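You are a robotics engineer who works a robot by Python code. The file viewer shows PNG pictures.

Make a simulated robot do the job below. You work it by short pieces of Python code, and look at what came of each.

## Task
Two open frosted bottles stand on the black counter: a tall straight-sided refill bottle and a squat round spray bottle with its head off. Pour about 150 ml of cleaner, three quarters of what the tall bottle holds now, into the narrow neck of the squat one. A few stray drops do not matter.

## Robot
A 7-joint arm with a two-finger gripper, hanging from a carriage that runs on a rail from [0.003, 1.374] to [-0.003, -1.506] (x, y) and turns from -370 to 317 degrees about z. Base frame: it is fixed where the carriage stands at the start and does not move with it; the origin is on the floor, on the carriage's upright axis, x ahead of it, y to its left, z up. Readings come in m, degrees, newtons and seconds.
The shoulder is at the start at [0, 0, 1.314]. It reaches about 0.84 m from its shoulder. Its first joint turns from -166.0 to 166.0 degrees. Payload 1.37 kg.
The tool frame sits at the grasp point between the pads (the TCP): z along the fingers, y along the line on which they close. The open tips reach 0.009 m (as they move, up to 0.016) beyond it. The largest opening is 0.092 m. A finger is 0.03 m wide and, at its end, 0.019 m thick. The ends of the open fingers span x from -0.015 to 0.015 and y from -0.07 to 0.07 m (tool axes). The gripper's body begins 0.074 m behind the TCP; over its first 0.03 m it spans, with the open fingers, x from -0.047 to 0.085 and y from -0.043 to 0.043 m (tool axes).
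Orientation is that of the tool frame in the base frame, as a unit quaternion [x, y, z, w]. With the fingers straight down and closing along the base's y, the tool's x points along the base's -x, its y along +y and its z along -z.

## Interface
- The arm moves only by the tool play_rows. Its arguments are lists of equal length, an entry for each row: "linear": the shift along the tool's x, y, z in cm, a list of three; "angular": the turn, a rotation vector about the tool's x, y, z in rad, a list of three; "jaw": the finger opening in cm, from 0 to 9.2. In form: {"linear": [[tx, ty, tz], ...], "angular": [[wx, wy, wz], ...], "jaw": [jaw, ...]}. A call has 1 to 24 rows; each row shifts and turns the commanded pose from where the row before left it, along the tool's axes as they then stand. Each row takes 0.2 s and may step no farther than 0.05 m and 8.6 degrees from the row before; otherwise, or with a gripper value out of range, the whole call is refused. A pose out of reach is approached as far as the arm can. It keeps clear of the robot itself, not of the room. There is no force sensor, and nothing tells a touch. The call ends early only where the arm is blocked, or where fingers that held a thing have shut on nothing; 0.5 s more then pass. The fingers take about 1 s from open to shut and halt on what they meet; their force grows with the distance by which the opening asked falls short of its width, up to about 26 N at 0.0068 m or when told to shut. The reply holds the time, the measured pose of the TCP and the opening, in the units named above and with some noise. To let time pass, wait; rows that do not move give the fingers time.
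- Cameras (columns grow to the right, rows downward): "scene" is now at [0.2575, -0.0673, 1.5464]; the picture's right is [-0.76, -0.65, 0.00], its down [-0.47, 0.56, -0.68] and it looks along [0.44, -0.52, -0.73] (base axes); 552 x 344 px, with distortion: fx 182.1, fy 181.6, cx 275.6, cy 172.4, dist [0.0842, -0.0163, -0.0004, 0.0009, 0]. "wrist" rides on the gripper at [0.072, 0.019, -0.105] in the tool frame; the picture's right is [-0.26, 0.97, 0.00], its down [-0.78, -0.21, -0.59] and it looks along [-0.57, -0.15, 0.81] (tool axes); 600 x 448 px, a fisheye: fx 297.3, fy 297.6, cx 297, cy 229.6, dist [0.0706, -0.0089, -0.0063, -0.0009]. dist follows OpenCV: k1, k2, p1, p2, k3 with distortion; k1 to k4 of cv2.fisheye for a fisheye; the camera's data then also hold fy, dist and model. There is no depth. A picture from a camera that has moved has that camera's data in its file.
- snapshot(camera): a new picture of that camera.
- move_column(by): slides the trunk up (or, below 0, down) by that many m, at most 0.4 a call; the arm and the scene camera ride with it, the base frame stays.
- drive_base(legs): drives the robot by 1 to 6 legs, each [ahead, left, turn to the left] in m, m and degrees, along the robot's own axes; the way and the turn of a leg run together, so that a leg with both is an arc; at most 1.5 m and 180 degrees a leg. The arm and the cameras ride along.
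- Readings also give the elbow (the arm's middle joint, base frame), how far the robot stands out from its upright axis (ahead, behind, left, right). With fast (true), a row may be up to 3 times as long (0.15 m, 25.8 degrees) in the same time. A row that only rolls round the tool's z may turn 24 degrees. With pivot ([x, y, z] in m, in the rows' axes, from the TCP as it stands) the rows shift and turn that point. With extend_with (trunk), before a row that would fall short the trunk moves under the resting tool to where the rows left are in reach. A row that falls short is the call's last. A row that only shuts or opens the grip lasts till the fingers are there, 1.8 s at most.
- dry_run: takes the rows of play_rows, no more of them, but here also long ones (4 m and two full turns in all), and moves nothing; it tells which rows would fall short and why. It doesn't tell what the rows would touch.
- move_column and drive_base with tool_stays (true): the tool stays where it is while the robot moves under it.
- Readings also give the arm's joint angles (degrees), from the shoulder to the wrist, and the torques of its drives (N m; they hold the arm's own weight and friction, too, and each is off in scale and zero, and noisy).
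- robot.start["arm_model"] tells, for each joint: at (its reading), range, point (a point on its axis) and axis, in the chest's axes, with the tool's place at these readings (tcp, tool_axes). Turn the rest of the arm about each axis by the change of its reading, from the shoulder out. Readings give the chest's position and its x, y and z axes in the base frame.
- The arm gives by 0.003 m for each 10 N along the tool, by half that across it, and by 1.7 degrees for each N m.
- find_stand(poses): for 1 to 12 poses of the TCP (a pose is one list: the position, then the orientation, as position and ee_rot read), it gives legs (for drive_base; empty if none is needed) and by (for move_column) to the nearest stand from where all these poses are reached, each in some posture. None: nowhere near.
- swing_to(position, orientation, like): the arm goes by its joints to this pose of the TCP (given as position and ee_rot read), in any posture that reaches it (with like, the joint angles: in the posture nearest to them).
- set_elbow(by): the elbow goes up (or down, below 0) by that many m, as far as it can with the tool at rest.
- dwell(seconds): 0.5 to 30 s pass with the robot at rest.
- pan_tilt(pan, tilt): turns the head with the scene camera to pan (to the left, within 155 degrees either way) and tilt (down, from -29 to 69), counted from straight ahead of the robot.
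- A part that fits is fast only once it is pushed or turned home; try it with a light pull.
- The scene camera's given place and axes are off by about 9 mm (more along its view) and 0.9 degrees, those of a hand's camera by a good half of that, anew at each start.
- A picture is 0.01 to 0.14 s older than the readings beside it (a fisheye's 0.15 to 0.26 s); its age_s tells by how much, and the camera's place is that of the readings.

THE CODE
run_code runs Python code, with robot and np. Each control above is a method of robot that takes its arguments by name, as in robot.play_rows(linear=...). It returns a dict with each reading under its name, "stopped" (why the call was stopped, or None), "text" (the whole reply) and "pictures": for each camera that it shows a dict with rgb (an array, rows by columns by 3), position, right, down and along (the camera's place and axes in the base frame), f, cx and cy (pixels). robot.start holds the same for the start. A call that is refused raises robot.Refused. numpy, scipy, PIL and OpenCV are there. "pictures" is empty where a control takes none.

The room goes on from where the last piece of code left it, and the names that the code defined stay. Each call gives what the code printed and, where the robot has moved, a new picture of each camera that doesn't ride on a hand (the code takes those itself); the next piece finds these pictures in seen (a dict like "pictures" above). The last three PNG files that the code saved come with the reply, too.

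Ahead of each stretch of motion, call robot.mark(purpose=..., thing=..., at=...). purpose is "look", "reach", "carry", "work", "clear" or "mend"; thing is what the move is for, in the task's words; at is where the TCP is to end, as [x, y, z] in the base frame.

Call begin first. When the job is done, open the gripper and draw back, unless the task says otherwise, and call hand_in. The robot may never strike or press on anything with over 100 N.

Request:
begin()

```text
The code runs in /workdir/runs/start0.
time: 0.0
position: [0.1773, -0.2396, 0.9995]
ee_rot: [0.0, 1.0, -0.002, 0.001]
width: 0.0914
joint angles: [41.9, -50.6, 95.1, 70.9, 0.0, -115.2, -41.9]
joint torques: [0.32, 5.11, 12.2, 6.6, -0.98, 0.05, 0.03]
elbow: [0.0103, -0.0086, 1.1292]
trunk travel left (down, up): [-0.353, 0.307]
robot x, y, heading: [-0.0025, 0.0036, -0.0]
stands out: [0.341, 0.174, 0.163, 0.311]
chest position: [-0.0001, 0.0005, 1.314]
chest axes: [[1.0, 0.0, 0.0], [0.0, 1.0, 0.0], [0.0, 0.0, 1.0]]
head pan, tilt: [-49.5, 46.9]
at 0 s; pictures: scene
```

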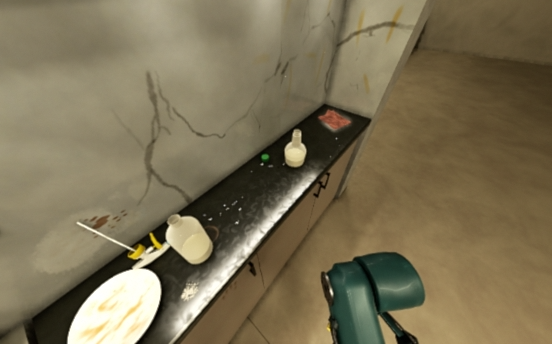

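```python
import cv2, json
from PIL import Image
s=robot.start
for k,v in s.items():
    if k not in('pictures',): print(k,v)
for k,p in s['pictures'].items():
    print(k,{a:b for a,b in p.items() if a!='rgb'})
def save(p,name,scale=2,crop=None):
    im=p['rgb'] if isinstance(p,dict) else p
    if crop: im=im[crop[1]:crop[3],crop[0]:crop[2]]
    im=cv2.resize(np.ascontiguousarray(im),None,fx=scale,fy=scale,interpolation=cv2.INTER_CUBIC)
    Image.fromarray(im).save(name)
S0=s['pictures']['scene']
save(S0,'s0.png',3)
r=robot.snapshot(camera='wrist')
W0=r['pictures']['wrist']
print({a:b for a,b in W0.items() if a!='rgb'})
save(W0,'w0.png',2)
```

```text
stopped None
text time: 0.0
position: [0.1773, -0.2396, 0.9995]
ee_rot: [0.0, 1.0, -0.002, 0.001]
width: 0.0914
joint angles: [41.9, -50.6, 95.1, 70.9, 0.0, -115.2, -41.9]
joint torques: [0.32, 5.11, 12.2, 6.6, -0.98, 0.05, 0.03]
elbow: [0.0103, -0.0086, 1.1292]
trunk travel left (down, up): [-0.353, 0.307]
robot x, y, heading: [-0.0025, 0.0036, -0.0]
stands out: [0.341, 0.174, 0.163, 0.311]
chest position: [-0.0001, 0.0005, 1.314]
chest axes: [[1.0, 0.0, 0.0], [0.0, 1.0, 0.0], [0.0, 0.0, 1.0]]
head pan, tilt: [-49.5, 46.9]
time 0.0
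position [0.1773, -0.2396, 0.9995]
ee_rot [0.0, 1.0, -0.002, 0.001]
width 0.0914
joint angles [41.9, -50.6, 95.1, 70.9, 0.0, -115.2, -41.9]
joint torques [0.32, 5.11, 12.2, 6.6, -0.98, 0.05, 0.03]
elbow [0.0103, -0.0086, 1.1292]
trunk travel left (down, up) [-0.353, 0.307]
robot x, y, heading [-0.0025, 0.0036, -0.0]
stands out [0.341, 0.174, 0.163, 0.311]
chest position [-0.0001, 0.0005, 1.314]
chest axes [[1.0, 0.0, 0.0], [0.0, 1.0, 0.0], [0.0, 0.0, 1.0]]
head pan, tilt [-49.5, 46.9]
arm_model {'at': [41.88, -50.64, 95.11, 70.89, -0.05, -115.16, -41.9], 'range': [[-164.0, 164.0], [-66.0, 124.0], [-26.0, 95.0], [2.0, 147.0], [-164.0, 164.0], [-115.0, 115.0], [-172.0, 172.0]], 'point': [[0.0, 0.0, 0.0983], [0.0, 0.0, 0.0], [-0.0897, 0.0805, -0.0988], [0.0102, -0.0091, -0.1855], [0.0841, -0.0754, -0.1773], [0.177, -0.2398, -0.0924], [0.1771, -0.24, -0.1624]], 'axis': [[0.0, 0.0, -1.0], [-0.6676, -0.7445, 0.0], [-0.6676, -0.7445, 0.0], [-0.6676, -0.7445, 0.0], [0.6728, -0.6032, 0.4283], [-0.6678, -0.7443, 0.0008], [0.002, -0.0029, -1.0]], 'slides': [False, False, False, False, False, False, False], 'tcp': [0.1775, -0.2404, -0.3154], 'tool_axes': [[-1.0, 0.0, -0.002], [0.0, 1.0, -0.0029], [0.002, -0.0029, -1.0]]}
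scene {'position': array([ 0.2575, -0.0673,  1.5464]), 'right': array([-0.7602, -0.6497,  0.    ]), 'down': array([-0.4744,  0.555 , -0.6833]), 'along': array([ 0.4439, -0.5194, -0.7302]), 'f': 182.1, 'cx': 275.6, 'cy': 172.4, 'fy': 181.6, 'dist': array([ 0.0842, -0.0163, -0.0004,  0.0009,  0.    ]), 'model': 'radial', 'age_s': 0.046}
wrist {'position': array([ 0.1049, -0.2213,  1.1038]), 'right': array([ 0.2607,  0.9654, -0.0019]), 'down': array([ 0.7788, -0.2091,  0.5914]), 'along': array([ 0.5705, -0.1558, -0.8064]), 'f': 297.3, 'cx': 297.0, 'cy': 229.6, 'fy': 297.6, 'dist': array([ 0.0706, -0.0089, -0.0063, -0.0009]), 'model': 'fisheye', 'age_s': 0.246}
{'position': array([ 0.1049, -0.2213,  1.1038]), 'right': array([ 0.2607,  0.9654, -0.0019]), 'down': array([ 0.7788, -0.2091,  0.5914]), 'along': array([ 0.5705, -0.1558, -0.8064]), 'f': 297.3, 'cx': 297.0, 'cy': 229.6, 'fy': 297.6, 'dist': array([ 0.0706, -0.0089, -0.0063, -0.0009]), 'model': 'fisheye', 'age_s': 0.246}
at 0 s; pictures: s0.png, w0.png
```

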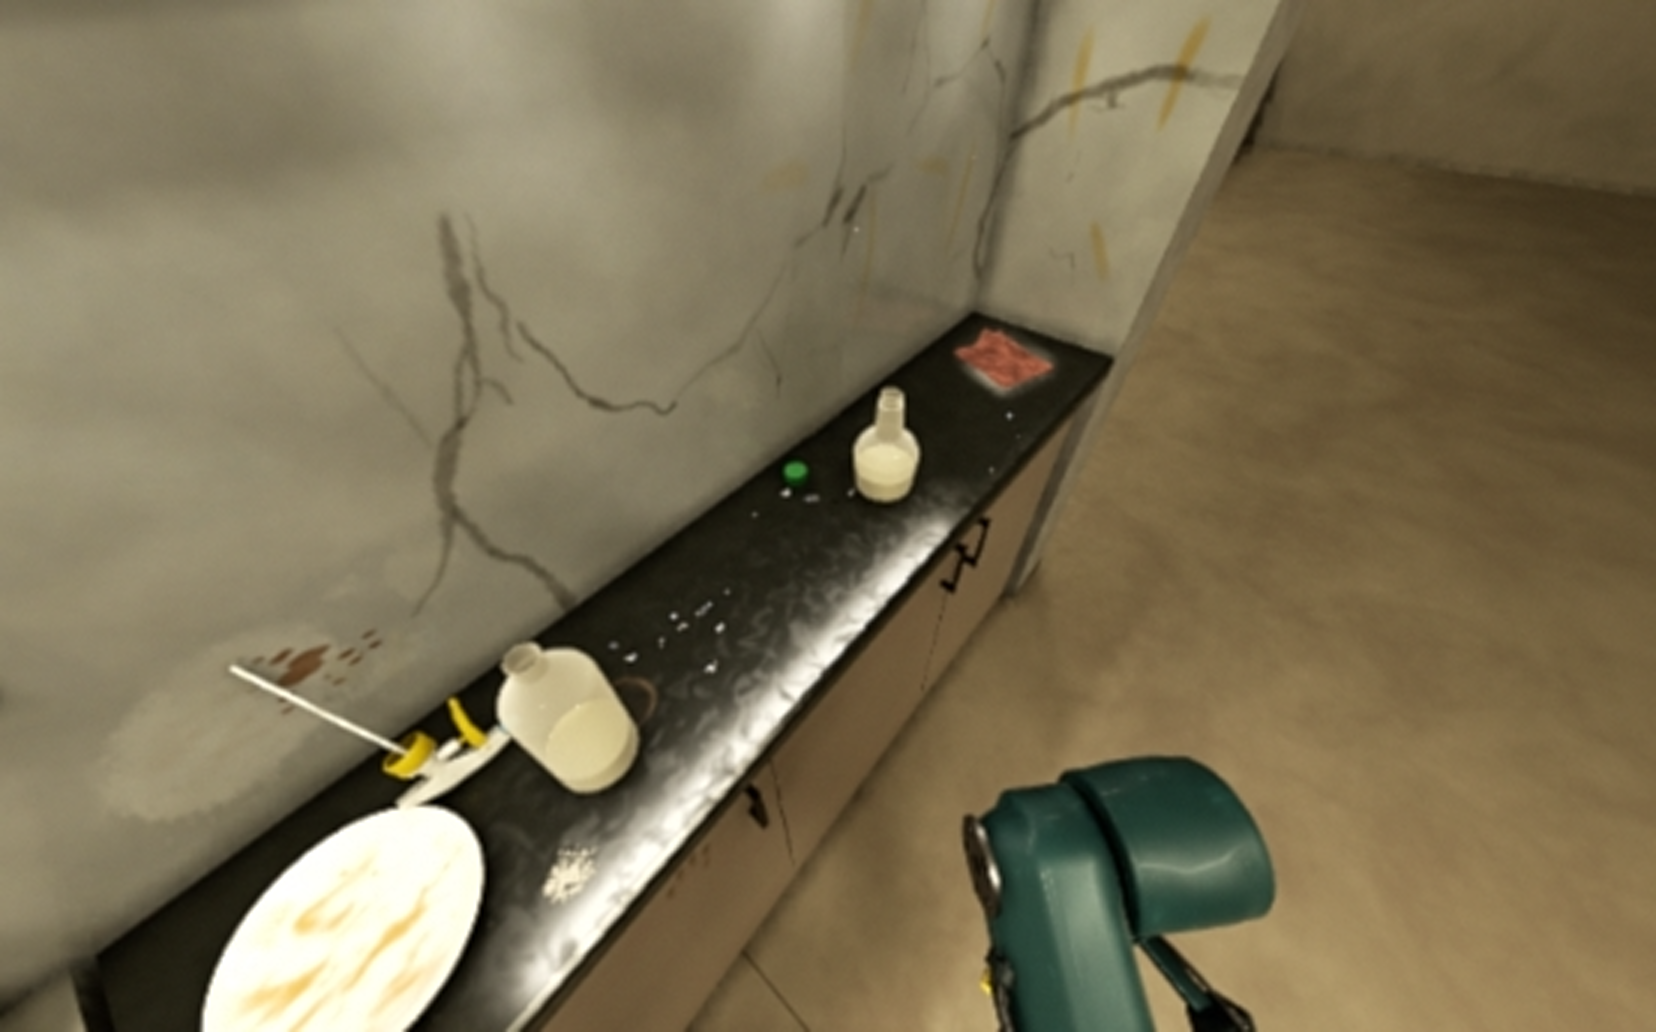

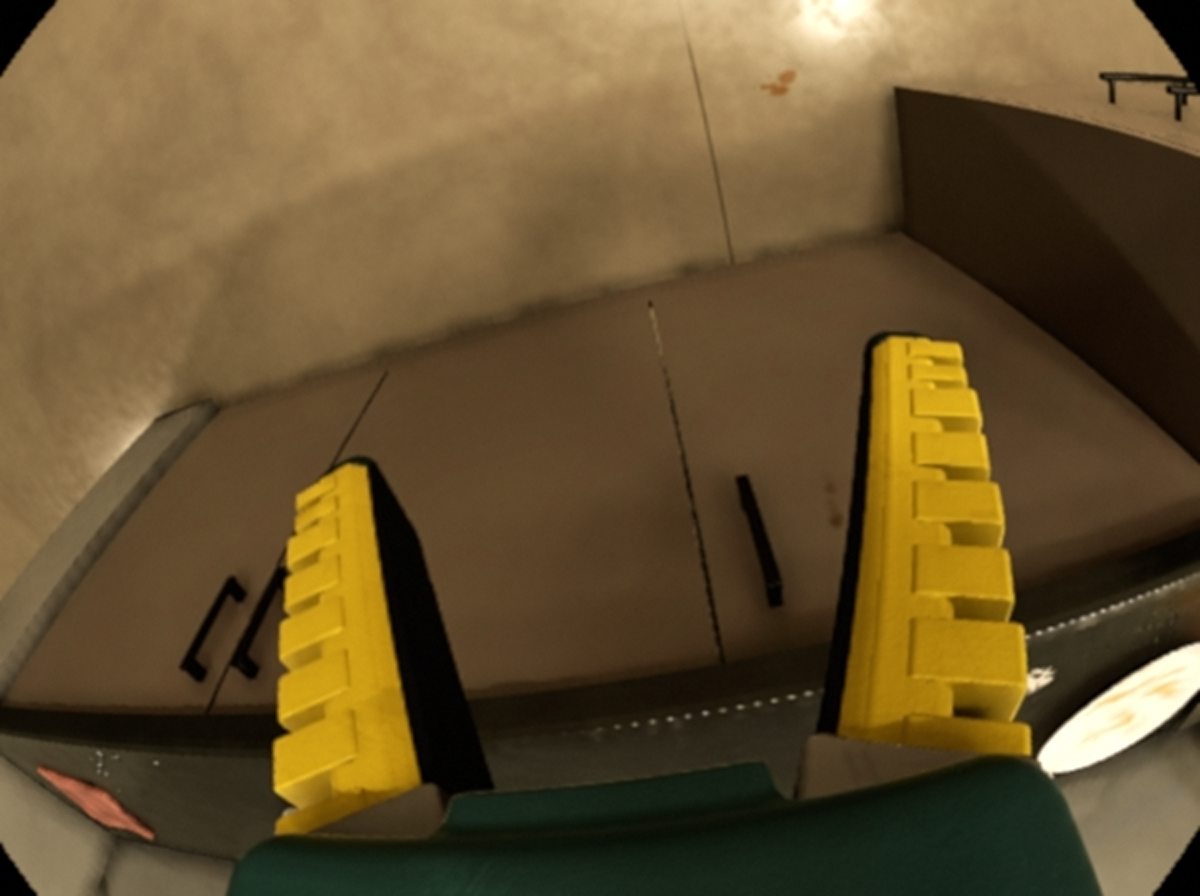

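```python
from scipy.spatial.transform import Rotation as R
from scipy.optimize import least_squares
def K(p): return np.array([[p['f'],0,p['cx']],[0,p['fy'],p['cy']],[0,0,1.]])
def CR(p): return np.array([p['right'],p['down'],p['along']]).T
def ray(p,uv):
    uv=np.array(uv,float).reshape(-1,1,2)
    if p['model']=='fisheye': n=cv2.fisheye.undistortPoints(uv,K(p),np.array(p['dist'],float))
    else: n=cv2.undistortPointsIter(uv,K(p),np.array(p['dist'],float),None,None,(3,100,1e-9))
    n=n.reshape(-1,2); d=np.c_[n,np.ones(len(n))]@CR(p).T
    d/=np.linalg.norm(d,axis=1)[:,None]
    return d if len(d)>1 else d[0]
def proj(p,X):
    X=np.array(X,float).reshape(-1,3); c=(X-p['position'])@CR(p)
    if p['model']=='fisheye':
        r=np.hypot(c[:,0],c[:,1]); th=np.arctan2(r,c[:,2]); k=p['dist']
        td=th*(1+k[0]*th**2+k[1]*th**4+k[2]*th**6+k[3]*th**8)
        uv=np.c_[p['f']*td*c[:,0]/np.maximum(r,1e-12)+p['cx'],p['fy']*td*c[:,1]/np.maximum(r,1e-12)+p['cy']]
    else:
        uv=cv2.projectPoints(c,np.zeros(3),np.zeros(3),K(p),np.array(p['dist'],float))[0].reshape(-1,2)
    return uv if len(uv)>1 else uv[0]
def onz(p,uv,z):
    d=ray(p,uv); o=p['position']; return o+d*((z-o[2])/d[...,2])[...,None]
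def tri(obs):
    A=np.zeros((3,3));b=np.zeros(3)
    for p,uv in obs:
        d=ray(p,uv);M=np.eye(3)-np.outer(d,d);A+=M;b+=M@p['position']
    X=np.linalg.solve(A,b)
    return X,[np.round(proj(p,X)-uv,1) for p,uv in obs]
np.set_printoptions(precision=4,suppress=True)
def px(u,v,s,crop=(0,0)): return np.array([(u+.5)/s-.5+crop[0],(v+.5)/s-.5+crop[1]])
print(tri([(S0,px(568,875,3)),(W0,px(1035,680,2))]))
print(tri([(S0,px(1053,368,3)),(W0,px(38,768,2))]))
print(tri([(S0,px(953,353,3)),(W0,px(155,838,2))]))
print(tri([(S0,px(991,470,3)),(W0,px(156,763,2))]))
print(tri([(S0,px(745,952,3)),(W0,px(733,263,2))]))
for z in (0.85,0.9,0.95):
    print(z)
    for n,uv in dict(c1=(1112,360),c2=(975,313),e=(520,1020),b=(100,958),tall=(884,480),sq=(597,755),cap=(795,475)).items():
        print(n,onz(S0,px(*uv,3),z))
save(S0,'a.png',12,(265,115,330,180))
save(S0,'b.png',10,(150,195,235,280))
```

```text
(array([0.5263, 0.004 , 0.9104]), [array([-0.5,  1.2]), array([-1.5,  1.2])])
(array([ 0.565 , -1.1631,  0.9079]), [array([ 0.8, -0.2]), array([1.5, 0.2])])
(array([ 0.7552, -1.0809,  0.9117]), [array([ 1. , -0.4]), array([ 2., -0.])])
(array([ 0.5056, -0.7991,  0.9041]), [array([ 0.5, -0.2]), array([ 1.3, -0. ])])
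(array([ 0.4854, -0.0664,  0.0545]), [array([-0.1,  0.6]), array([-0.6,  0.6])])
0.85
c1 [ 0.508 -1.37   0.85 ]
c2 [ 0.8678 -1.3756  0.85  ]
e [0.4877 0.0926 0.85  ]
b [0.8324 0.3146 0.85  ]
tall [ 0.6647 -0.7051  0.85  ]
sq [ 0.6373 -0.0787  0.85  ]
cap [ 0.8005 -0.6075  0.85  ]
0.9
c1 [ 0.49   -1.2765  0.9   ]
c2 [ 0.824  -1.2817  0.9   ]
e [0.4711 0.0811 0.9   ]
b [0.7912 0.2872 0.9   ]
tall [ 0.6355 -0.6593  0.9   ]
sq [ 0.61   -0.0778  0.9   ]
cap [ 0.7615 -0.5687  0.9   ]
0.95
c1 [ 0.4721 -1.1829  0.95  ]
c2 [ 0.7802 -1.1878  0.95  ]
e [0.4546 0.0697 0.95  ]
b [0.7499 0.2598 0.95  ]
tall [ 0.6063 -0.6135  0.95  ]
sq [ 0.5828 -0.077   0.95  ]
cap [ 0.7225 -0.5299  0.95  ]
at 0 s; pictures: a.png, b.png
```

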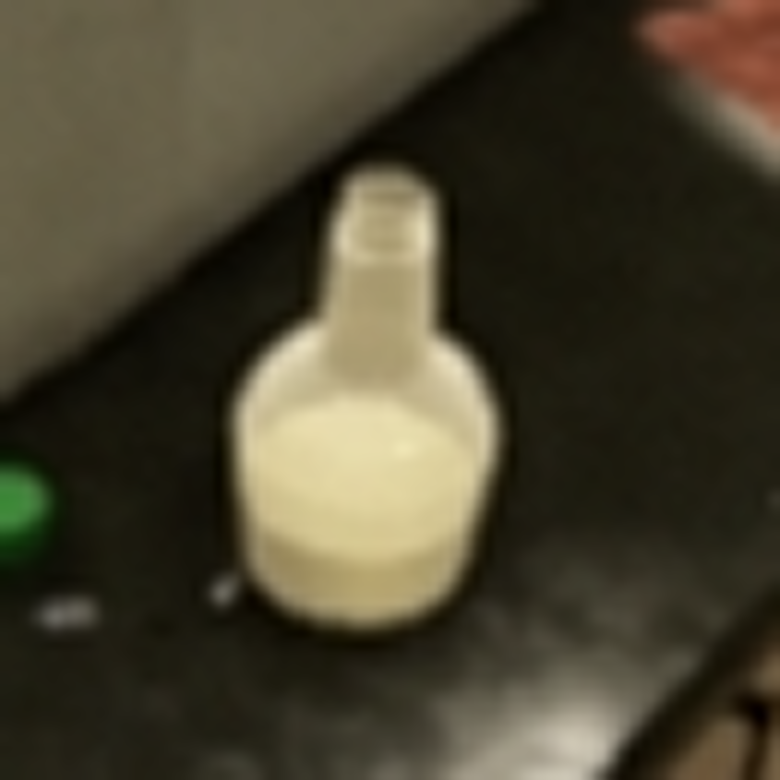

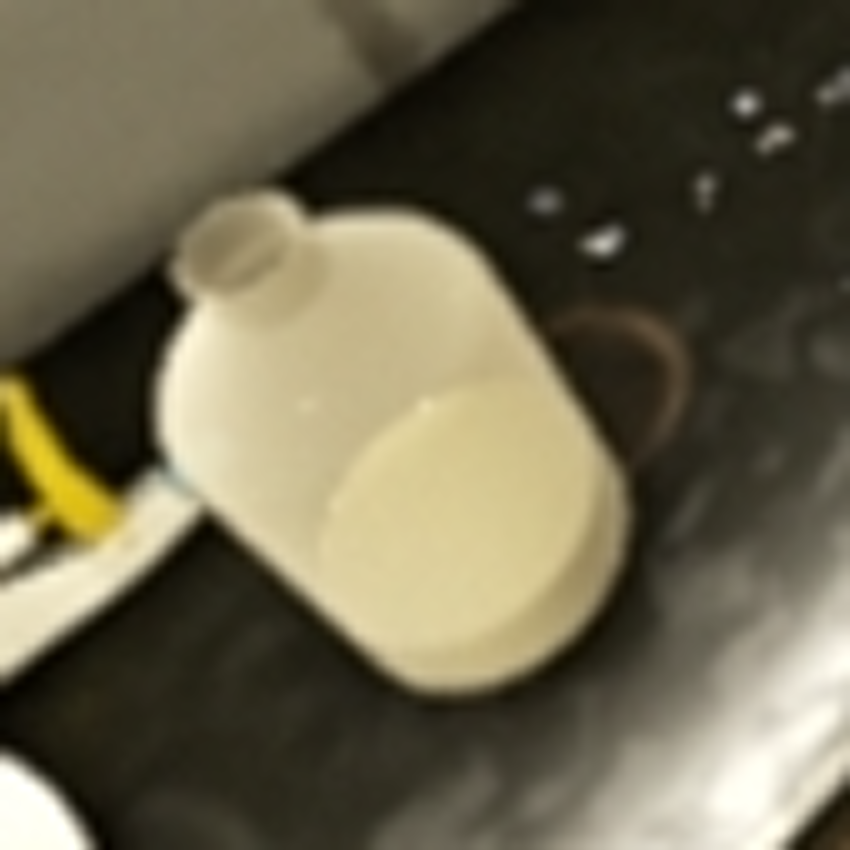

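```python
def circ(c,r,z,n=72):
    t=np.linspace(0,2*np.pi,n); return np.c_[c[0]+r*np.cos(t),c[1]+r*np.sin(t),np.full(n,z)]
def overlay(p,curves,name,scale,crop=None,col=(255,0,0)):
    im=p['rgb']; crop=crop or (0,0,im.shape[1],im.shape[0])
    im=im[crop[1]:crop[3],crop[0]:crop[2]]
    im=cv2.resize(np.ascontiguousarray(im),None,fx=scale,fy=scale,interpolation=cv2.INTER_CUBIC)
    for c in curves:
        uv=proj(p,c).reshape(-1,2); q=((uv-np.array(crop[:2])+.5)*scale-.5)
        if len(q)==1: cv2.drawMarker(im,tuple(int(round(x)) for x in q[0]),col,cv2.MARKER_CROSS,10,1)
        else: cv2.polylines(im,[np.round(q*16).astype(np.int32)],False,col,1,cv2.LINE_AA,4)
    Image.fromarray(im).save(name)
def hgt(p,uv,c):
    d=ray(p,uv);o=p['position'];t=((np.array(c[:2])-o[:2])@d[:2])/(d[:2]@d[:2]);return o+t*d
def fitc(P):
    f=least_squares(lambda x:np.hypot(P[:,0]-x[0],P[:,1]-x[1])-x[2],[P[:,0].mean(),P[:,1].mean(),.04]);return f.x,np.abs(f.fun).max()
ca=(265,115);cb=(150,195)
A=np.array([px(*q,12,ca) for q in [(245,540),(270,595),(360,630),(440,600),(470,555)]])
B=np.array([px(*q,10,cb) for q in [(400,672),(455,695),(540,665),(600,605),(630,520),(622,475)]])
a=fitc(onz(S0,A,.912));b=fitc(onz(S0,B,.912));print(a,b)
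print(hgt(S0,px(388,198,12,ca),a[0]),hgt(S0,px(238,245,10,cb),b[0]))
L=np.array([px(*q,10,cb) for q in [(320,560),(350,470),(430,402),(510,380),(580,420),(595,480),(560,570),(490,635),(410,650)]])
print(onz(S0,L,.94), fitc(onz(S0,L,.94)))
L=np.array([px(*q,12,ca) for q in [(245,470),(290,412),(365,393),(440,415),(478,475),(440,538),(360,557),(280,533)]])
print(onz(S0,L,.95), fitc(onz(S0,L,.95)))
ims=[robot.snapshot(camera='scene')['pictures']['scene'] for i in range(8)]
Sm=dict(ims[0]);Sm['rgb']=np.mean([i['rgb'] for i in ims],0).astype(np.uint8)
save(Sm,'a.png',6,(140,110,340,280))
```

```text
(array([ 0.6264, -0.6441,  0.047 ]), np.float64(0.0019555190697193997)) (array([ 0.6055, -0.082 ,  0.0419]), np.float64(0.0011066232826289768))
[ 0.6277 -0.6433  1.0863] [ 0.6056 -0.0791  1.123 ]
[[ 0.6318 -0.0448  0.94  ]
 [ 0.651  -0.0658  0.94  ]
 [ 0.6516 -0.0948  0.94  ]
 [ 0.6378 -0.1161  0.94  ]
 [ 0.6076 -0.1229  0.94  ]
 [ 0.5866 -0.1142  0.94  ]
 [ 0.5709 -0.0905  0.94  ]
 [ 0.5708 -0.0657  0.94  ]
 [ 0.5859 -0.048   0.94  ]] (array([ 0.6117, -0.0813,  0.0423]), np.float64(0.0014282862727737558))
[[ 0.6675 -0.6184  0.95  ]
 [ 0.6762 -0.6599  0.95  ]
 [ 0.6595 -0.6907  0.95  ]
 [ 0.6267 -0.6993  0.95  ]
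 [ 0.5926 -0.6778  0.95  ]
 [ 0.5824 -0.6365  0.95  ]
 [ 0.6001 -0.6069  0.95  ]
 [ 0.6329 -0.5975  0.95  ]] (array([ 0.6298, -0.6484,  0.0496]), np.float64(0.0021601283045062786))
at 0 s; pictures: a.png
```

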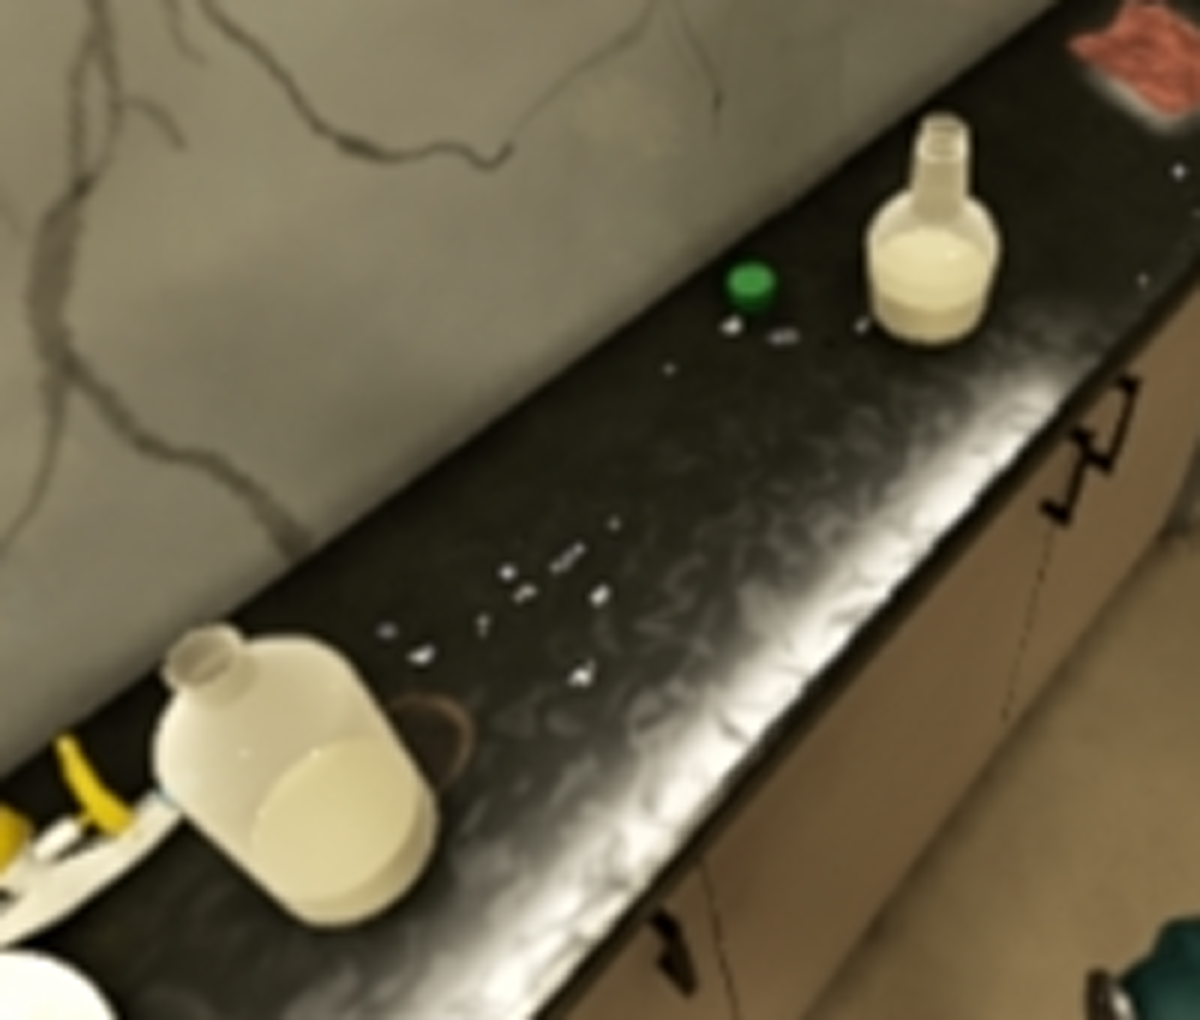

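```python
AM=s['arm_model']
q0=np.array(AM['at']);PT=np.array(AM['point']);AX=np.array(AM['axis']);AX/=np.linalg.norm(AX,axis=1)[:,None];RG=np.array(AM['range'])
def fk(q,pts=False):
    Rm=np.eye(3);t=np.zeros(3);P=[]
    for i in range(7):
        P.append(Rm@PT[i]+t)
        Ri=R.from_rotvec(AX[i]*np.radians(q[i]-q0[i])).as_matrix()
        t=t+Rm@(PT[i]-Ri@PT[i]);Rm=Rm@Ri
    p=Rm@np.array(AM['tcp'])+t;Ro=Rm@np.array(AM['tool_axes']).T
    return (p,Ro,np.array(P)) if pts else (p,Ro)
def ik(p,Ro,chest,qi,w=1e-5):
    def f(q):
        a,b=fk(q);return np.r_[(a+chest-p),0.3*R.from_matrix(b@Ro.T).as_rotvec(),w*(q-qi)]
    r=least_squares(f,np.clip(qi,RG[:,0]+1,RG[:,1]-1),bounds=(RG[:,0],RG[:,1]));return r.x,np.linalg.norm(r.fun[:6])
def Rside(yaw=0,roll=0):
    # tool x up, z horizontal; roll<0 tips the bottle top toward tool -y
    B=np.array([[0,0,1],[0,-1,0],[1,0,0.]]).T
    return R.from_euler('z',yaw,degrees=True).as_matrix()@B@R.from_euler('z',roll,degrees=True).as_matrix()
np.set_printoptions(precision=3,suppress=True,linewidth=160)
for cz in (1.314,1.16):
  for nm,p,Ro,cy in [('pre',(0.47,-0.08,1.05),Rside(),0),('grasp',(0.615,-0.08,1.05),Rside(),0),('pre15',(0.47,-0.12,1.05),Rside(15),0),('grasp15',(0.615,-0.08,1.05),Rside(15),0),('pour0',(0.635,-0.72,1.10),Rside(),-0.45),('pour',(0.635,-0.72,1.12),Rside(0,-105),-0.45)]:
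    for qi in ([20,-20,60,60,60,40,110],[20,-20,60,60,-60,40,-110],[20,-20,60,60,60,-40,110],[20,-20,60,60,-60,-40,-110]):
        q,e=ik(np.array(p),Ro,np.array([0,cy,cz]),np.array(qi,float))
        if e<1e-3: print(cz,nm,q.round(0),(fk(q,True)[2][[2,3,5]]+[0,cy,cz]).round(2).tolist())
```

```text
1.314 pre [ 10. -57.  78.  76.  55. -13. 126.] [[-0.13, 0.02, 1.23], [-0.04, 0.01, 1.1], [0.25, -0.08, 1.05]]
1.314 pre [  13.  -42.   56.   71.  -68.   14. -112.] [[-0.1, 0.02, 1.2], [-0.03, 0.01, 1.06], [0.25, -0.08, 1.05]]
1.314 pre [ 11. -58.  80.  75.  57. -13. 123.] [[-0.13, 0.02, 1.23], [-0.04, 0.01, 1.1], [0.25, -0.08, 1.05]]
1.314 pre [  12.  -44.   59.   69.  -65.   14. -115.] [[-0.11, 0.02, 1.2], [-0.03, 0.01, 1.06], [0.25, -0.08, 1.05]]
1.314 grasp [  7. -18.  76.  37.  56.  -8. 124.] [[-0.05, 0.01, 1.17], [0.1, -0.01, 1.11], [0.39, -0.08, 1.05]]
1.314 grasp [   7.   -5.   41.   50.  -60.    8. -120.] [[-0.01, 0.0, 1.16], [0.11, -0.01, 1.05], [0.39, -0.08, 1.05]]
1.314 grasp [  7. -18.  77.  36.  58.  -8. 122.] [[-0.05, 0.01, 1.17], [0.1, -0.01, 1.11], [0.39, -0.08, 1.05]]
1.314 grasp [   7.   -5.   42.   49.  -59.    8. -122.] [[-0.01, 0.0, 1.16], [0.11, -0.01, 1.06], [0.39, -0.08, 1.05]]
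1.314 pre15 [ 32. -37.  63.  79.  77. -49. 110.] [[-0.08, 0.05, 1.19], [0.0, -0.0, 1.07], [0.25, -0.18, 1.05]]
1.314 pre15 [  34.  -33.   61.   55.  -84.   49. -100.] [[-0.07, 0.05, 1.18], [0.02, -0.01, 1.06], [0.25, -0.18, 1.05]]
1.314 pre15 [ 32. -37.  63.  80.  76. -49. 110.] [[-0.08, 0.05, 1.19], [0.0, -0.0, 1.06], [0.25, -0.18, 1.05]]
1.314 pre15 [  34.  -34.   62.   54.  -83.   49. -100.] [[-0.07, 0.05, 1.18], [0.02, -0.01, 1.06], [0.25, -0.18, 1.05]]
1.314 grasp15 [ 16.  -8.  56.  54.  72. -33. 112.] [[-0.02, 0.01, 1.16], [0.11, -0.03, 1.08], [0.4, -0.14, 1.05]]
1.314 grasp15 [  17.   -2.   48.   34.  -75.   33. -108.] [[-0.01, 0.0, 1.16], [0.13, -0.04, 1.08], [0.4, -0.14, 1.05]]
1.314 grasp15 [ 16.  -7.  55.  55.  71. -33. 112.] [[-0.02, 0.01, 1.16], [0.11, -0.03, 1.08], [0.4, -0.14, 1.05]]
1.314 grasp15 [  17.   -2.   48.   34.  -75.   33. -108.] [[-0.01, 0.0, 1.16], [0.13, -0.04, 1.08], [0.4, -0.14, 1.05]]
1.314 pour0 [ 31.  12.  49.  42.  68. -33. 116.] [[0.03, -0.47, 1.16], [0.16, -0.55, 1.12], [0.41, -0.72, 1.1]]
1.314 pour0 [  32.   18.   41.   23.  -78.   33. -105.] [[0.04, -0.48, 1.17], [0.17, -0.56, 1.12], [0.41, -0.72, 1.1]]
1.314 pour0 [ 31.  13.  48.  44.  67. -33. 117.] [[0.03, -0.47, 1.16], [0.16, -0.55, 1.12], [0.41, -0.72, 1.1]]
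1.314 pour0 [  32.   18.   41.   23.  -78.   33. -105.] [[0.04, -0.48, 1.17], [0.17, -0.56, 1.12], [0.41, -0.72, 1.1]]
1.314 pour [ 30.  15.  39.  56.  59. -35.  21.] [[0.04, -0.47, 1.16], [0.16, -0.54, 1.1], [0.41, -0.72, 1.12]]
1.314 pour [ 30.  16.  37.  58.  58. -35.  22.] [[0.04, -0.47, 1.16], [0.16, -0.54, 1.1], [0.41, -0.72, 1.12]]
1.16 pre [  5. -62.  91.  86.  11. -26. 170.] [[-0.14, 0.01, 1.09], [-0.03, 0.0, 0.97], [0.25, -0.08, 1.05]]
1.16 pre [  23.  -62.   95.   68. -114.   26.  -64.] [[-0.13, 0.05, 1.09], [-0.02, 0.01, 0.98], [0.25, -0.08, 1.05]]
1.16 pre [  5. -53.  80.  93.   9. -30. 172.] [[-0.12, 0.01, 1.07], [-0.02, 0.0, 0.94], [0.25, -0.08, 1.05]]
1.16 grasp [  3. -19.  89.  40.   9. -20. 172.] [[-0.05, 0.0, 1.01], [0.11, -0.01, 0.99], [0.39, -0.08, 1.05]]
1.16 grasp [  14.  -18.   95.   17. -103.   14.  -76.] [[-0.05, 0.01, 1.01], [0.11, -0.03, 1.01], [0.39, -0.08, 1.05]]
1.16 grasp [  3. -19.  89.  41.   9. -20. 172.] [[-0.05, 0.0, 1.01], [0.11, -0.01, 0.99], [0.39, -0.08, 1.05]]
1.16 pre15 [ 29. -45.  86.  83.  60. -54. 135.] [[-0.1, 0.05, 1.05], [0.02, -0.01, 0.96], [0.25, -0.18, 1.05]]
1.16 pre15 [  37.  -39.   83.   61. -101.   54.  -71.] [[-0.08, 0.06, 1.04], [0.03, -0.02, 0.95], [0.25, -0.18, 1.05]]
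1.16 pre15 [ 29. -41.  80.  88.  58. -55. 137.] [[-0.09, 0.05, 1.04], [0.02, -0.01, 0.94], [0.25, -0.18, 1.05]]
1.16 grasp15 [ 14. -12.  83.  47.  50. -39. 137.] [[-0.03, 0.01, 1.01], [0.12, -0.03, 0.99], [0.4, -0.14, 1.05]]
1.16 grasp15 [  21.   -7.   76.   30. -102.   37.  -75.] [[-0.02, 0.01, 1.01], [0.13, -0.05, 0.98], [0.4, -0.14, 1.05]]
1.16 grasp15 [ 13. -10.  75.  55.  47. -40. 140.] [[-0.03, 0.01, 1.01], [0.13, -0.03, 0.97], [0.4, -0.14, 1.05]]
1.16 pour0 [ 29.  14.  70.  34.  48. -40. 139.] [[0.03, -0.47, 1.01], [0.17, -0.54, 1.03], [0.41, -0.72, 1.1]]
1.16 pour0 [  35.   19.   64.   17. -104.   36.  -73.] [[0.04, -0.48, 1.01], [0.17, -0.57, 1.03], [0.41, -0.72, 1.1]]
1.16 pour0 [ 28.  15.  64.  42.  46. -41. 142.] [[0.04, -0.47, 1.01], [0.18, -0.55, 1.02], [0.41, -0.72, 1.1]]
1.16 pour [ 28.  19.  59.  48.  43. -44.  42.] [[0.04, -0.47, 1.01], [0.18, -0.55, 1.01], [0.41, -0.72, 1.12]]
1.16 pour [  36.   25.   47.   38. -115.   41. -164.] [[0.05, -0.49, 1.02], [0.18, -0.58, 1.0], [0.41, -0.72, 1.12]]
1.16 pour [ 28.  20.  53.  54.  41. -45.  43.] [[0.05, -0.48, 1.01], [0.19, -0.55, 1.0], [0.41, -0.72, 1.12]]
1.16 pour [  36.   23.   51.   33. -113.   40. -166.] [[0.05, -0.49, 1.02], [0.18, -0.58, 1.01], [0.41, -0.72, 1.12]]
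at 0 s; pictures: none, as the robot has not moved
```

```python
YAW=15
Rg=Rside(YAW)
T0=np.array([0.606,-0.081,1.055])
pre=T0-0.18*Rg[:,2]
ch=np.array([0,0,1.314])
qp,e=ik(pre,Rg,ch,np.array([32,-37,63,79,77,-49,110.]))
print(pre,qp,e)
path=np.array([fk(q0+(qp-q0)*t)[0]+ch for t in np.linspace(0,1,11)]);print(path)
assert path[:,0].max()<0.47 and path[:,2].min()>0.96
robot.mark(purpose='reach',thing='tall refill bottle',at=pre.tolist())
r=robot.swing_to(position=pre.tolist(),orientation=R.from_matrix(Rg).as_quat().tolist(),like=qp.tolist())
print(r['text'])
def snap(cam,n=4):
    rs=[robot.snapshot(camera=cam) for i in range(n)]
    ps=[x['pictures'][cam] for x in rs]
    p=dict(ps[-1]);p['f32']=np.mean([i['rgb'] for i in ps],0).astype(np.float32);p['rgb']=np.round(p['f32']).astype(np.uint8)
    for k in('position','right','down','along'): p[k]=np.mean([i[k] for i in ps],0)
    if 'position' in rs[-1]:
        p['tcp']=np.mean([x['position'] for x in rs],0);p['R']=R.from_quat([x['ee_rot'] for x in rs]).mean().as_matrix()
    p['read']={k:v for k,v in rs[-1].items() if k!='pictures'}
    return p
```

```text
[ 0.432 -0.128  1.055] [ 38.099 -43.587  63.676  85.666  78.477 -54.693 109.432] 4.1017428266502266e-07
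[[ 0.177 -0.24   0.999]
 [ 0.214 -0.231  0.982]
 [ 0.251 -0.219  0.971]
 [ 0.286 -0.203  0.966]
 [ 0.319 -0.187  0.968]
 [ 0.348 -0.17   0.974]
 [ 0.374 -0.155  0.986]
 [ 0.395 -0.142  1.001]
 [ 0.412 -0.133  1.018]
 [ 0.424 -0.128  1.037]
 [ 0.432 -0.128  1.055]]
time: 3.3
position: [0.432, -0.1284, 1.0546]
ee_rot: [0.702, 0.092, 0.7, -0.095]
width: 0.0914
joint angles: [39.5, -55.7, 88.4, 64.4, 84.8, -54.9, 99.0]
joint torques: [0.53, 5.34, 12.31, 7.62, 0.86, 0.2, -0.05]
elbow: [-0.0103, 0.0072, 1.1131]
trunk travel left (down, up): [-0.353, 0.307]
robot x, y, heading: [-0.0025, 0.0036, -0.0]
stands out: [0.459, 0.183, 0.162, 0.233]
chest position: [-0.0001, 0.0005, 1.3141]
chest axes: [[1.0, 0.0, 0.0], [0.0, 1.0, 0.0], [0.0, 0.0, 1.0]]
head pan, tilt: [-49.5, 46.9]
at 3 s; pictures: scene
```

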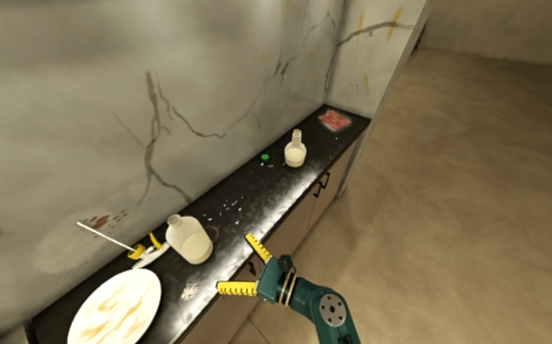

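```python
W1=snap('wrist');S1=snap('scene')
print(W1['read']['text'])
save(W1,'w1.png',2)
```

```text
taken
at 3 s; pictures: w1.png
```

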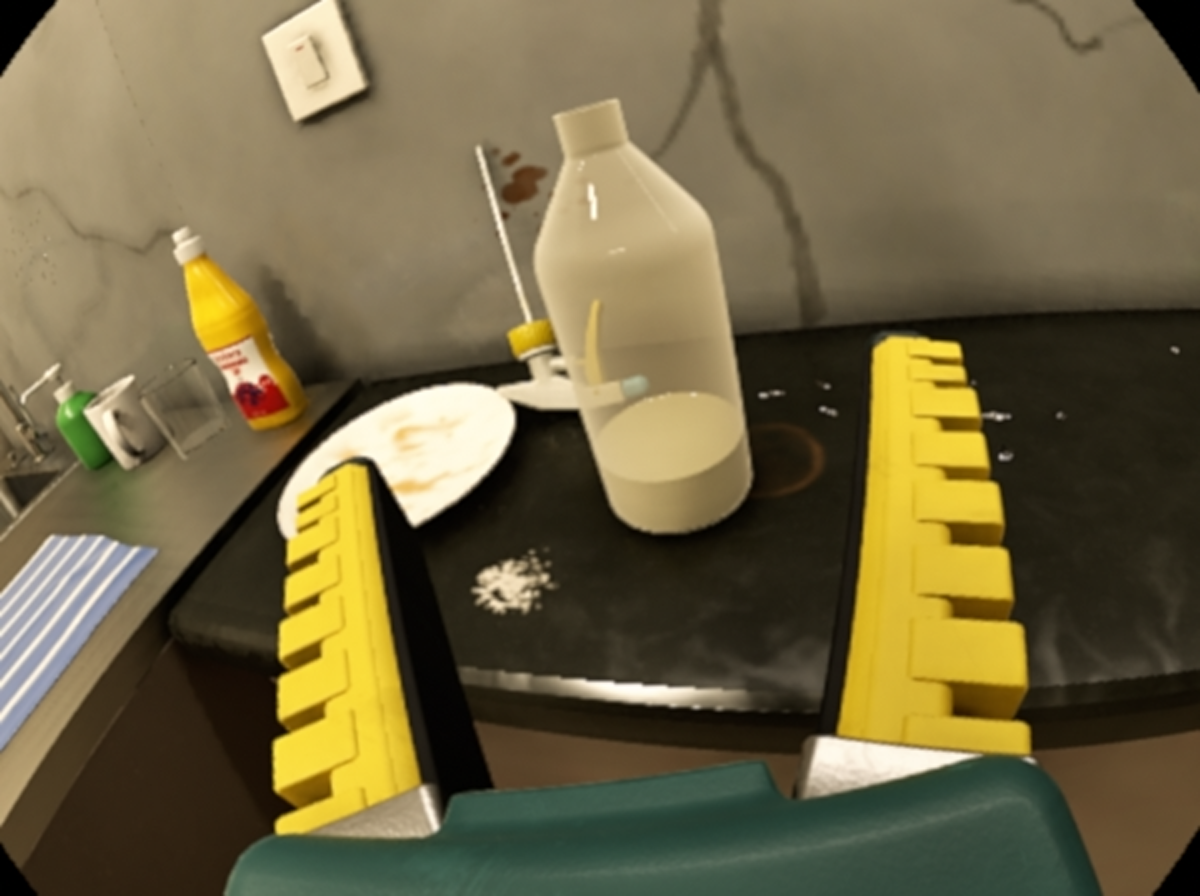

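```python
print({k:v for k,v in W1.items() if k not in('rgb','f32')})
W1['tcp']=np.array(r['position']);W1['R']=R.from_quat(r['ee_rot']).as_matrix()
save(W1,'a.png',8,(250,35,390,165))
save(W1,'b.png',8,(270,160,430,280))
save(S1,'c.png',6,(150,180,350,330))
```

```text
{'position': array([ 0.336, -0.174,  1.127]), 'right': array([ 0.251, -0.931, -0.265]), 'down': array([-0.625,  0.053, -0.779]), 'along': array([ 0.739,  0.361, -0.569]), 'f': 297.3, 'cx': 297.0, 'cy': 229.6, 'fy': 297.6, 'dist': array([ 0.071, -0.009, -0.006, -0.001]), 'model': 'fisheye', 'age_s': 0.222, 'read': {'stopped': None, 'text': 'taken', 'taken': ''}}
at 3 s; pictures: a.png, b.png, c.png
```

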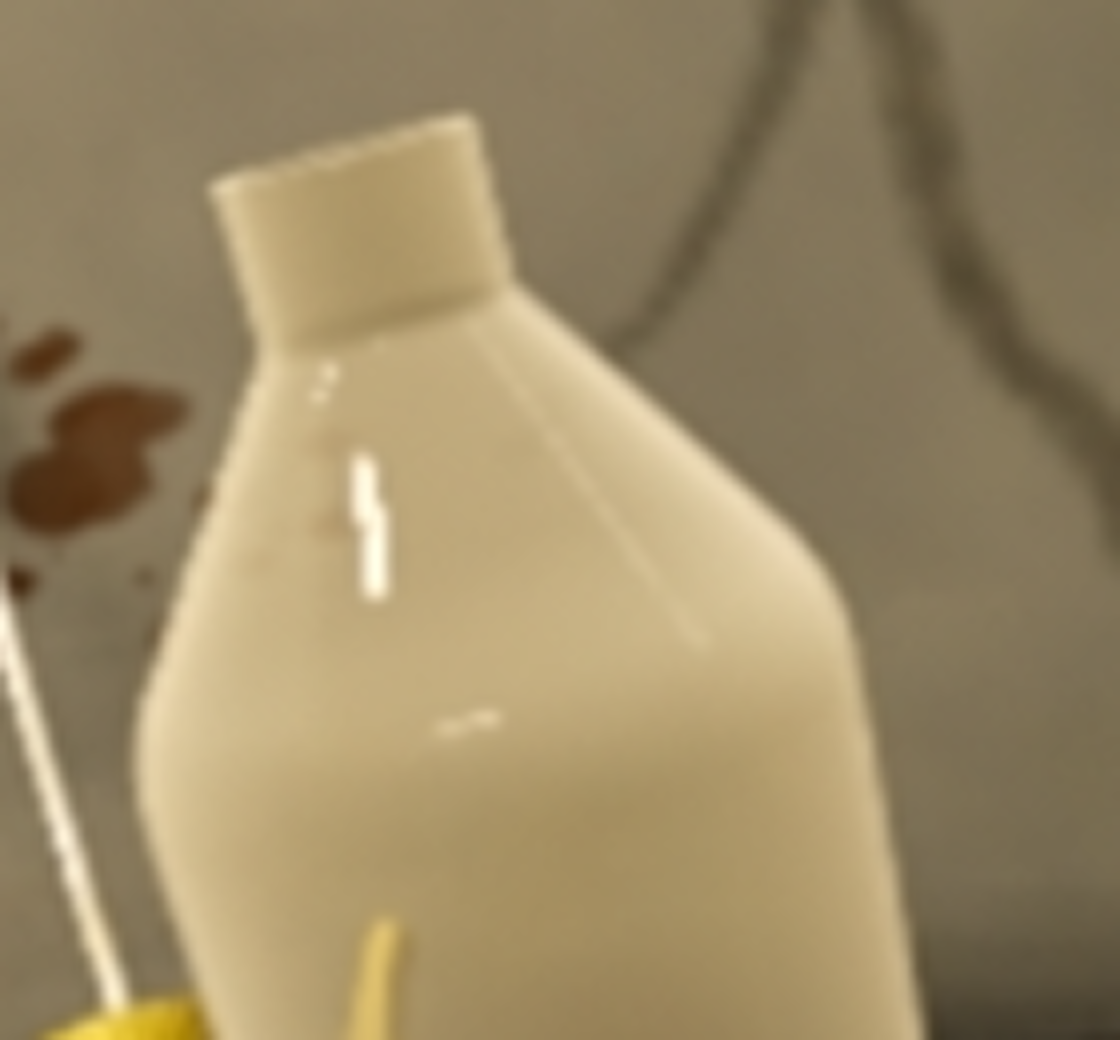

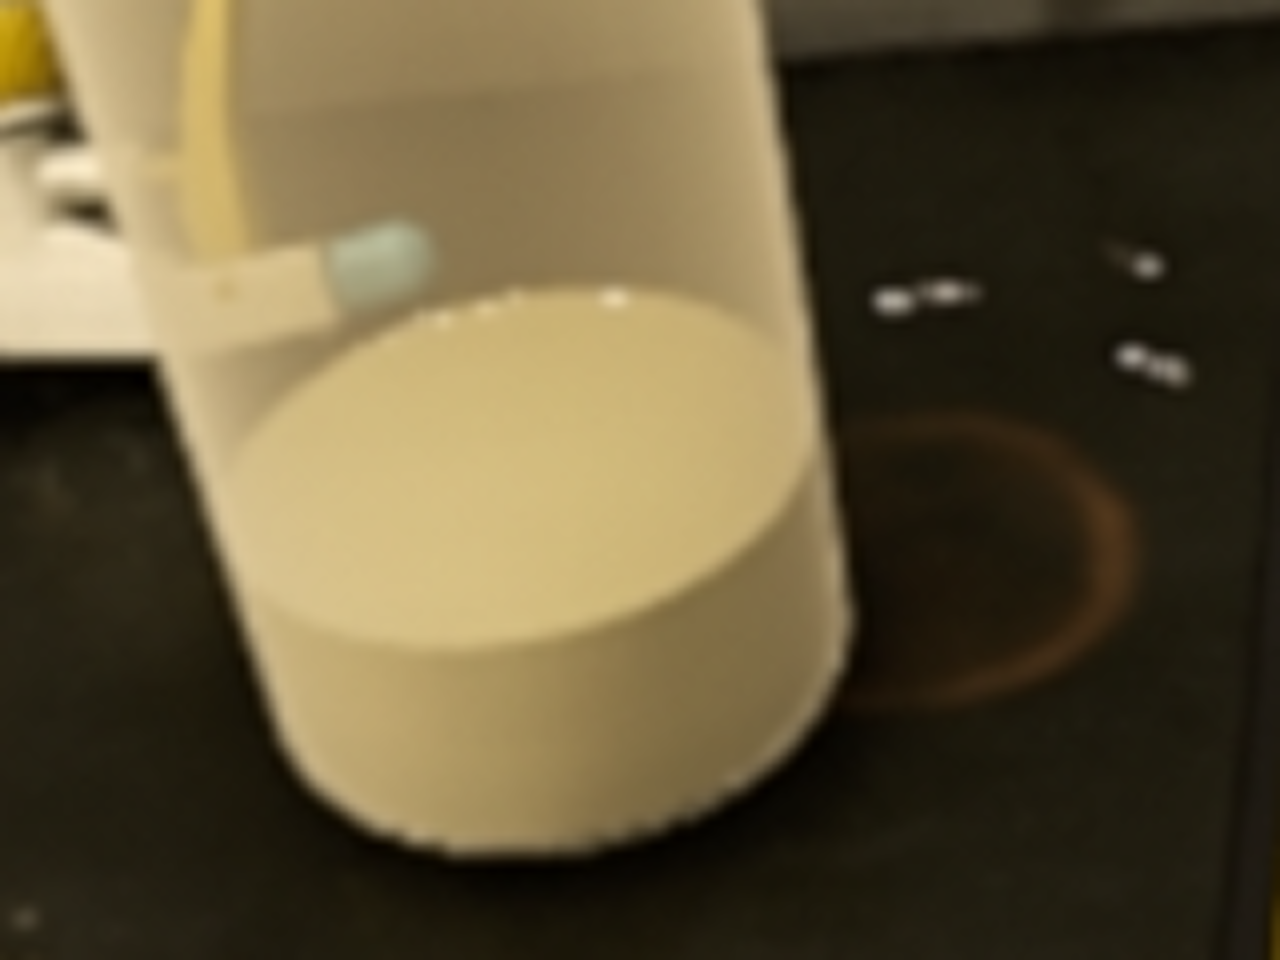

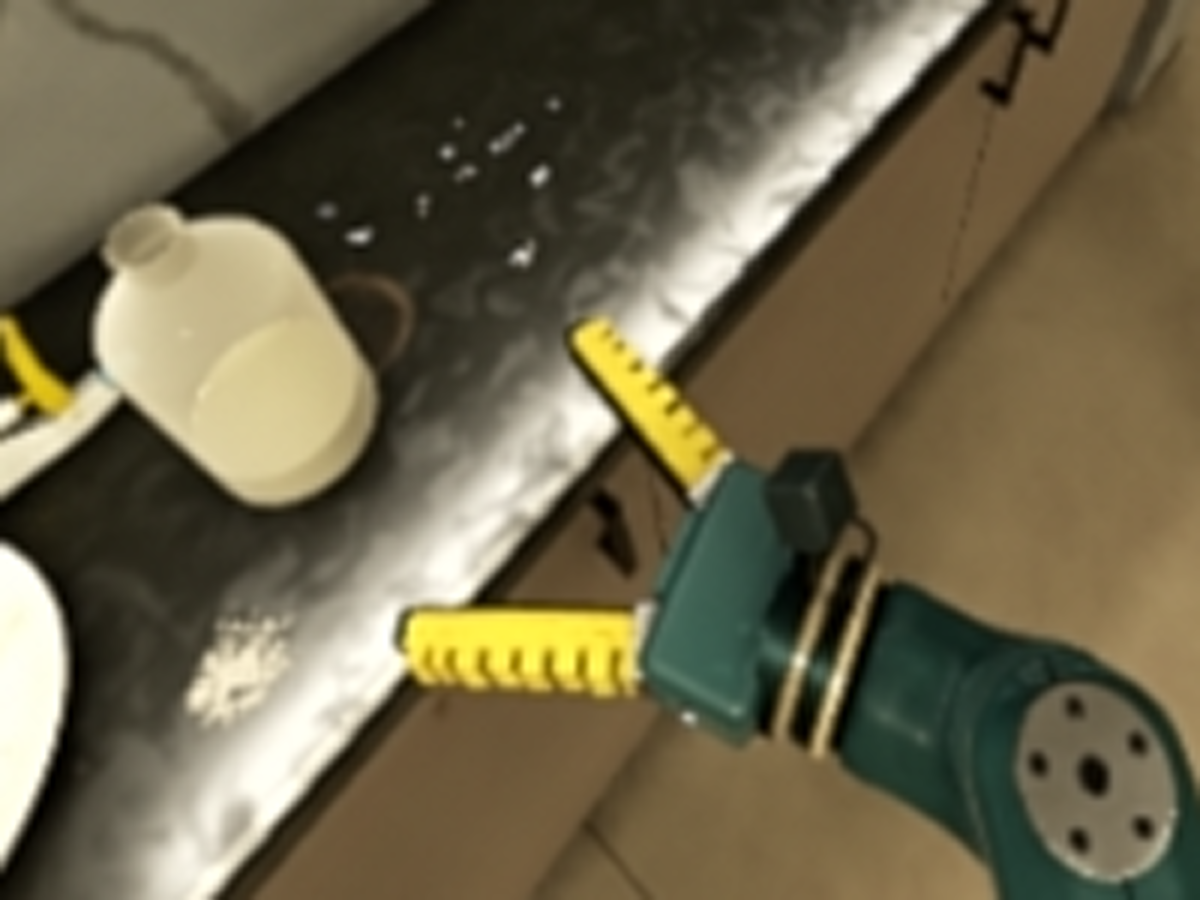

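```python
np.set_printoptions(precision=4,suppress=True,linewidth=160)
from scipy.ndimage import map_coordinates,gaussian_filter
def gray(p): 
    a=p.get('f32',p['rgb']).astype(float); return a.mean(2)
def refine(p,poly,step=2.,half=2.5,img=None,sign=0):
    g=gray(p) if img is None else img
    poly=np.array(poly,float);out=[]
    for a,b in zip(poly[:-1],poly[1:]):
        L=np.linalg.norm(b-a);t=(b-a)/L;n=np.array([-t[1],t[0]])
        m=max(1,int(round(L/step)))
        for i in range(m):
            c=a+(b-a)*(i+.5)/m;ss=np.arange(-half,half+.01,.1)
            v=np.mean([map_coordinates(g,[c[1]+ss*n[1]+k*t[1],c[0]+ss*n[0]+k*t[0]],order=3) for k in(-.7,0,.7)],0)
            d=np.gradient(v);d=np.abs(d) if sign==0 else d*sign
            out.append(c+n*ss[np.argmax(d)])
    return np.array(out)
c1=(250,35);c2=(270,160)
Lft=[px(*q,8,c1) for q in [(212,200),(257,345),(200,530),(150,680),(135,750),(142,820),(210,1030)]]+[px(*q,8,c2) for q in [(80,100)]]
Lft2=[px(*q,8,c2) for q in [(160,375),(275,735)]]
Rgt=[px(*q,8,c1) for q in [(478,125),(514,275),(660,400),(800,530),(845,600),(862,670),(925,1030)]]+[px(*q,8,c2) for q in [(855,610)]]
Bot=[px(*q,8,c2) for q in [(290,770),(360,825),(450,855),(580,855),(700,815),(790,755),(845,670)]]
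Liq=[px(*q,8,c2) for q in [(260,600),(340,637),(450,652),(560,637),(680,595),(770,520),(805,460)]]
Liq2=[px(*q,8,c2) for q in [(245,445),(310,380),(400,325)]];Liq3=[px(*q,8,c2) for q in [(650,290),(720,307),(775,350)]]
Top=[px(*q,8,c1) for q in [(225,175),(345,142),(460,112)]]
E1=dict(L=np.r_[refine(W1,Lft),refine(W1,Lft2)],R=refine(W1,Rgt),B=refine(W1,Bot),Q=np.r_[refine(W1,Liq),refine(W1,Liq2),refine(W1,Liq3)],T=refine(W1,Top))
def prof(p,uv,c):
    d=ray(p,uv);o=p['position'];t=(d[:,:2]@(np.array(c[:2])-o[:2]))/(d[:,:2]**2).sum(1);X=o+t[:,None]*d
    return np.c_[X[:,2],np.hypot(X[:,0]-c[0],X[:,1]-c[1])]
for k in 'LR':
    d=ray(W1,E1[k]);print(k);print(np.c_[prof(W1,E1[k],(0.606,-0.081)),np.degrees(np.arctan2(d[:,1],d[:,0]))][::3])
print(tri([(W1,px(343,148,8,c1)),(S0,px(238,245,10,cb))]))
c3=(150,180)
for a,b in [((515,585),(240,672)),((1006,456),(521,256)),((1060,415),(541,176)),((828,411),(360,235)),((826,386),(327,210))]:
    print(tri([(W1,px(*a,2)),(S1,px(*b,6,c3))]))
save(W1,'a.png',6,(360,160,600,260))
```

```text
L
[[ 1.1111  0.0036 19.7405]
 [ 1.1053  0.0036 19.7311]
 [ 1.0996  0.0036 19.7384]
 [ 1.0938  0.0041 19.8369]
 [ 1.089   0.007  20.4244]
 [ 1.0845  0.0104 21.0949]
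 [ 1.0797  0.0135 21.7111]
 [ 1.0753  0.017  22.4277]
 [ 1.0707  0.0201 23.0517]
 [ 1.0662  0.0236 23.7445]
 [ 1.0615  0.0268 24.3841]
 [ 1.0563  0.0303 25.1064]
 [ 1.0501  0.0325 25.5505]
 [ 1.0437  0.0335 25.7349]
 [ 1.0376  0.0335 25.7492]
 [ 1.0315  0.0336 25.7637]
 [ 1.0253  0.0338 25.7985]
 [ 1.019   0.0335 25.7527]
 [ 1.0127  0.0339 25.8159]
 [ 1.0063  0.0338 25.805 ]
 [ 0.9565  0.0345 25.9456]
 [ 0.9488  0.0345 25.9464]
 [ 0.9409  0.0346 25.9702]
 [ 0.9327  0.0347 25.9947]
 [ 0.9244  0.0348 25.9961]
 [ 0.9158  0.035  26.0456]
 [ 0.9069  0.035  26.0478]
 [ 0.8978  0.035  26.0501]]
R
[[ 1.1114  0.0267 13.6444]
 [ 1.1062  0.0266 13.6688]
 [ 1.101   0.0267 13.6552]
 [ 1.0957  0.0265 13.6937]
 [ 1.0908  0.0286 13.2636]
 [ 1.0863  0.0317 12.644 ]
 [ 1.0818  0.0349 12.0012]
 [ 1.0773  0.038  11.3798]
 [ 1.0728  0.0411 10.742 ]
 [ 1.0684  0.0443 10.0981]
 [ 1.0639  0.0475  9.4451]
 [ 1.0593  0.0506  8.8133]
 [ 1.0544  0.0532  8.2762]
 [ 1.049   0.0549  7.9281]
 [ 1.0437  0.0553  7.862 ]
 [ 1.0381  0.0551  7.8856]
 [ 1.0321  0.0552  7.8827]
 [ 1.026   0.0552  7.8765]
 [ 1.0198  0.0549  7.9269]
 [ 1.0135  0.0551  7.894 ]
 [ 1.0071  0.0553  7.857 ]
 [ 1.0006  0.0549  7.9397]
 [ 0.9939  0.0551  7.8956]
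 [ 0.9872  0.0551  7.8883]
 [ 0.9803  0.0551  7.9028]
 [ 0.9732  0.0552  7.8709]
 [ 0.9659  0.0549  7.944 ]
 [ 0.9586  0.0551  7.9047]
 [ 0.951   0.0549  7.928 ]
 [ 0.9432  0.0546  7.9936]
 [ 0.9352  0.0549  7.9422]
 [ 0.9271  0.055   7.9091]
 [ 0.9186  0.0549  7.9421]
 [ 0.91    0.0551  7.9002]
 [ 0.9009  0.0545  8.0238]]
(array([ 0.6176, -0.0844,  1.1118]), [array([-5.,  3.]), array([ 1.3, -1.9])])
(array([0.5405, 0.0046, 0.8761]), [array([ 0.1, -0.1]), array([-0. ,  0.1])])
(array([ 0.565 , -0.2412,  0.9431]), [array([-24.8,  -2.4]), array([ 6. , -3.3])])
(array([ 0.596 , -0.2823,  0.9432]), [array([-20. ,  -3.1]), array([ 5.2, -2.2])])
(array([ 0.7026, -0.1808,  0.8749]), [array([-2.4,  0.9]), array([ 0.6, -0.8])])
(array([ 0.7361, -0.1796,  0.8748]), [array([-3.3,  1.2]), array([ 0.9, -1.1])])
at 3 s; pictures: a.png
```

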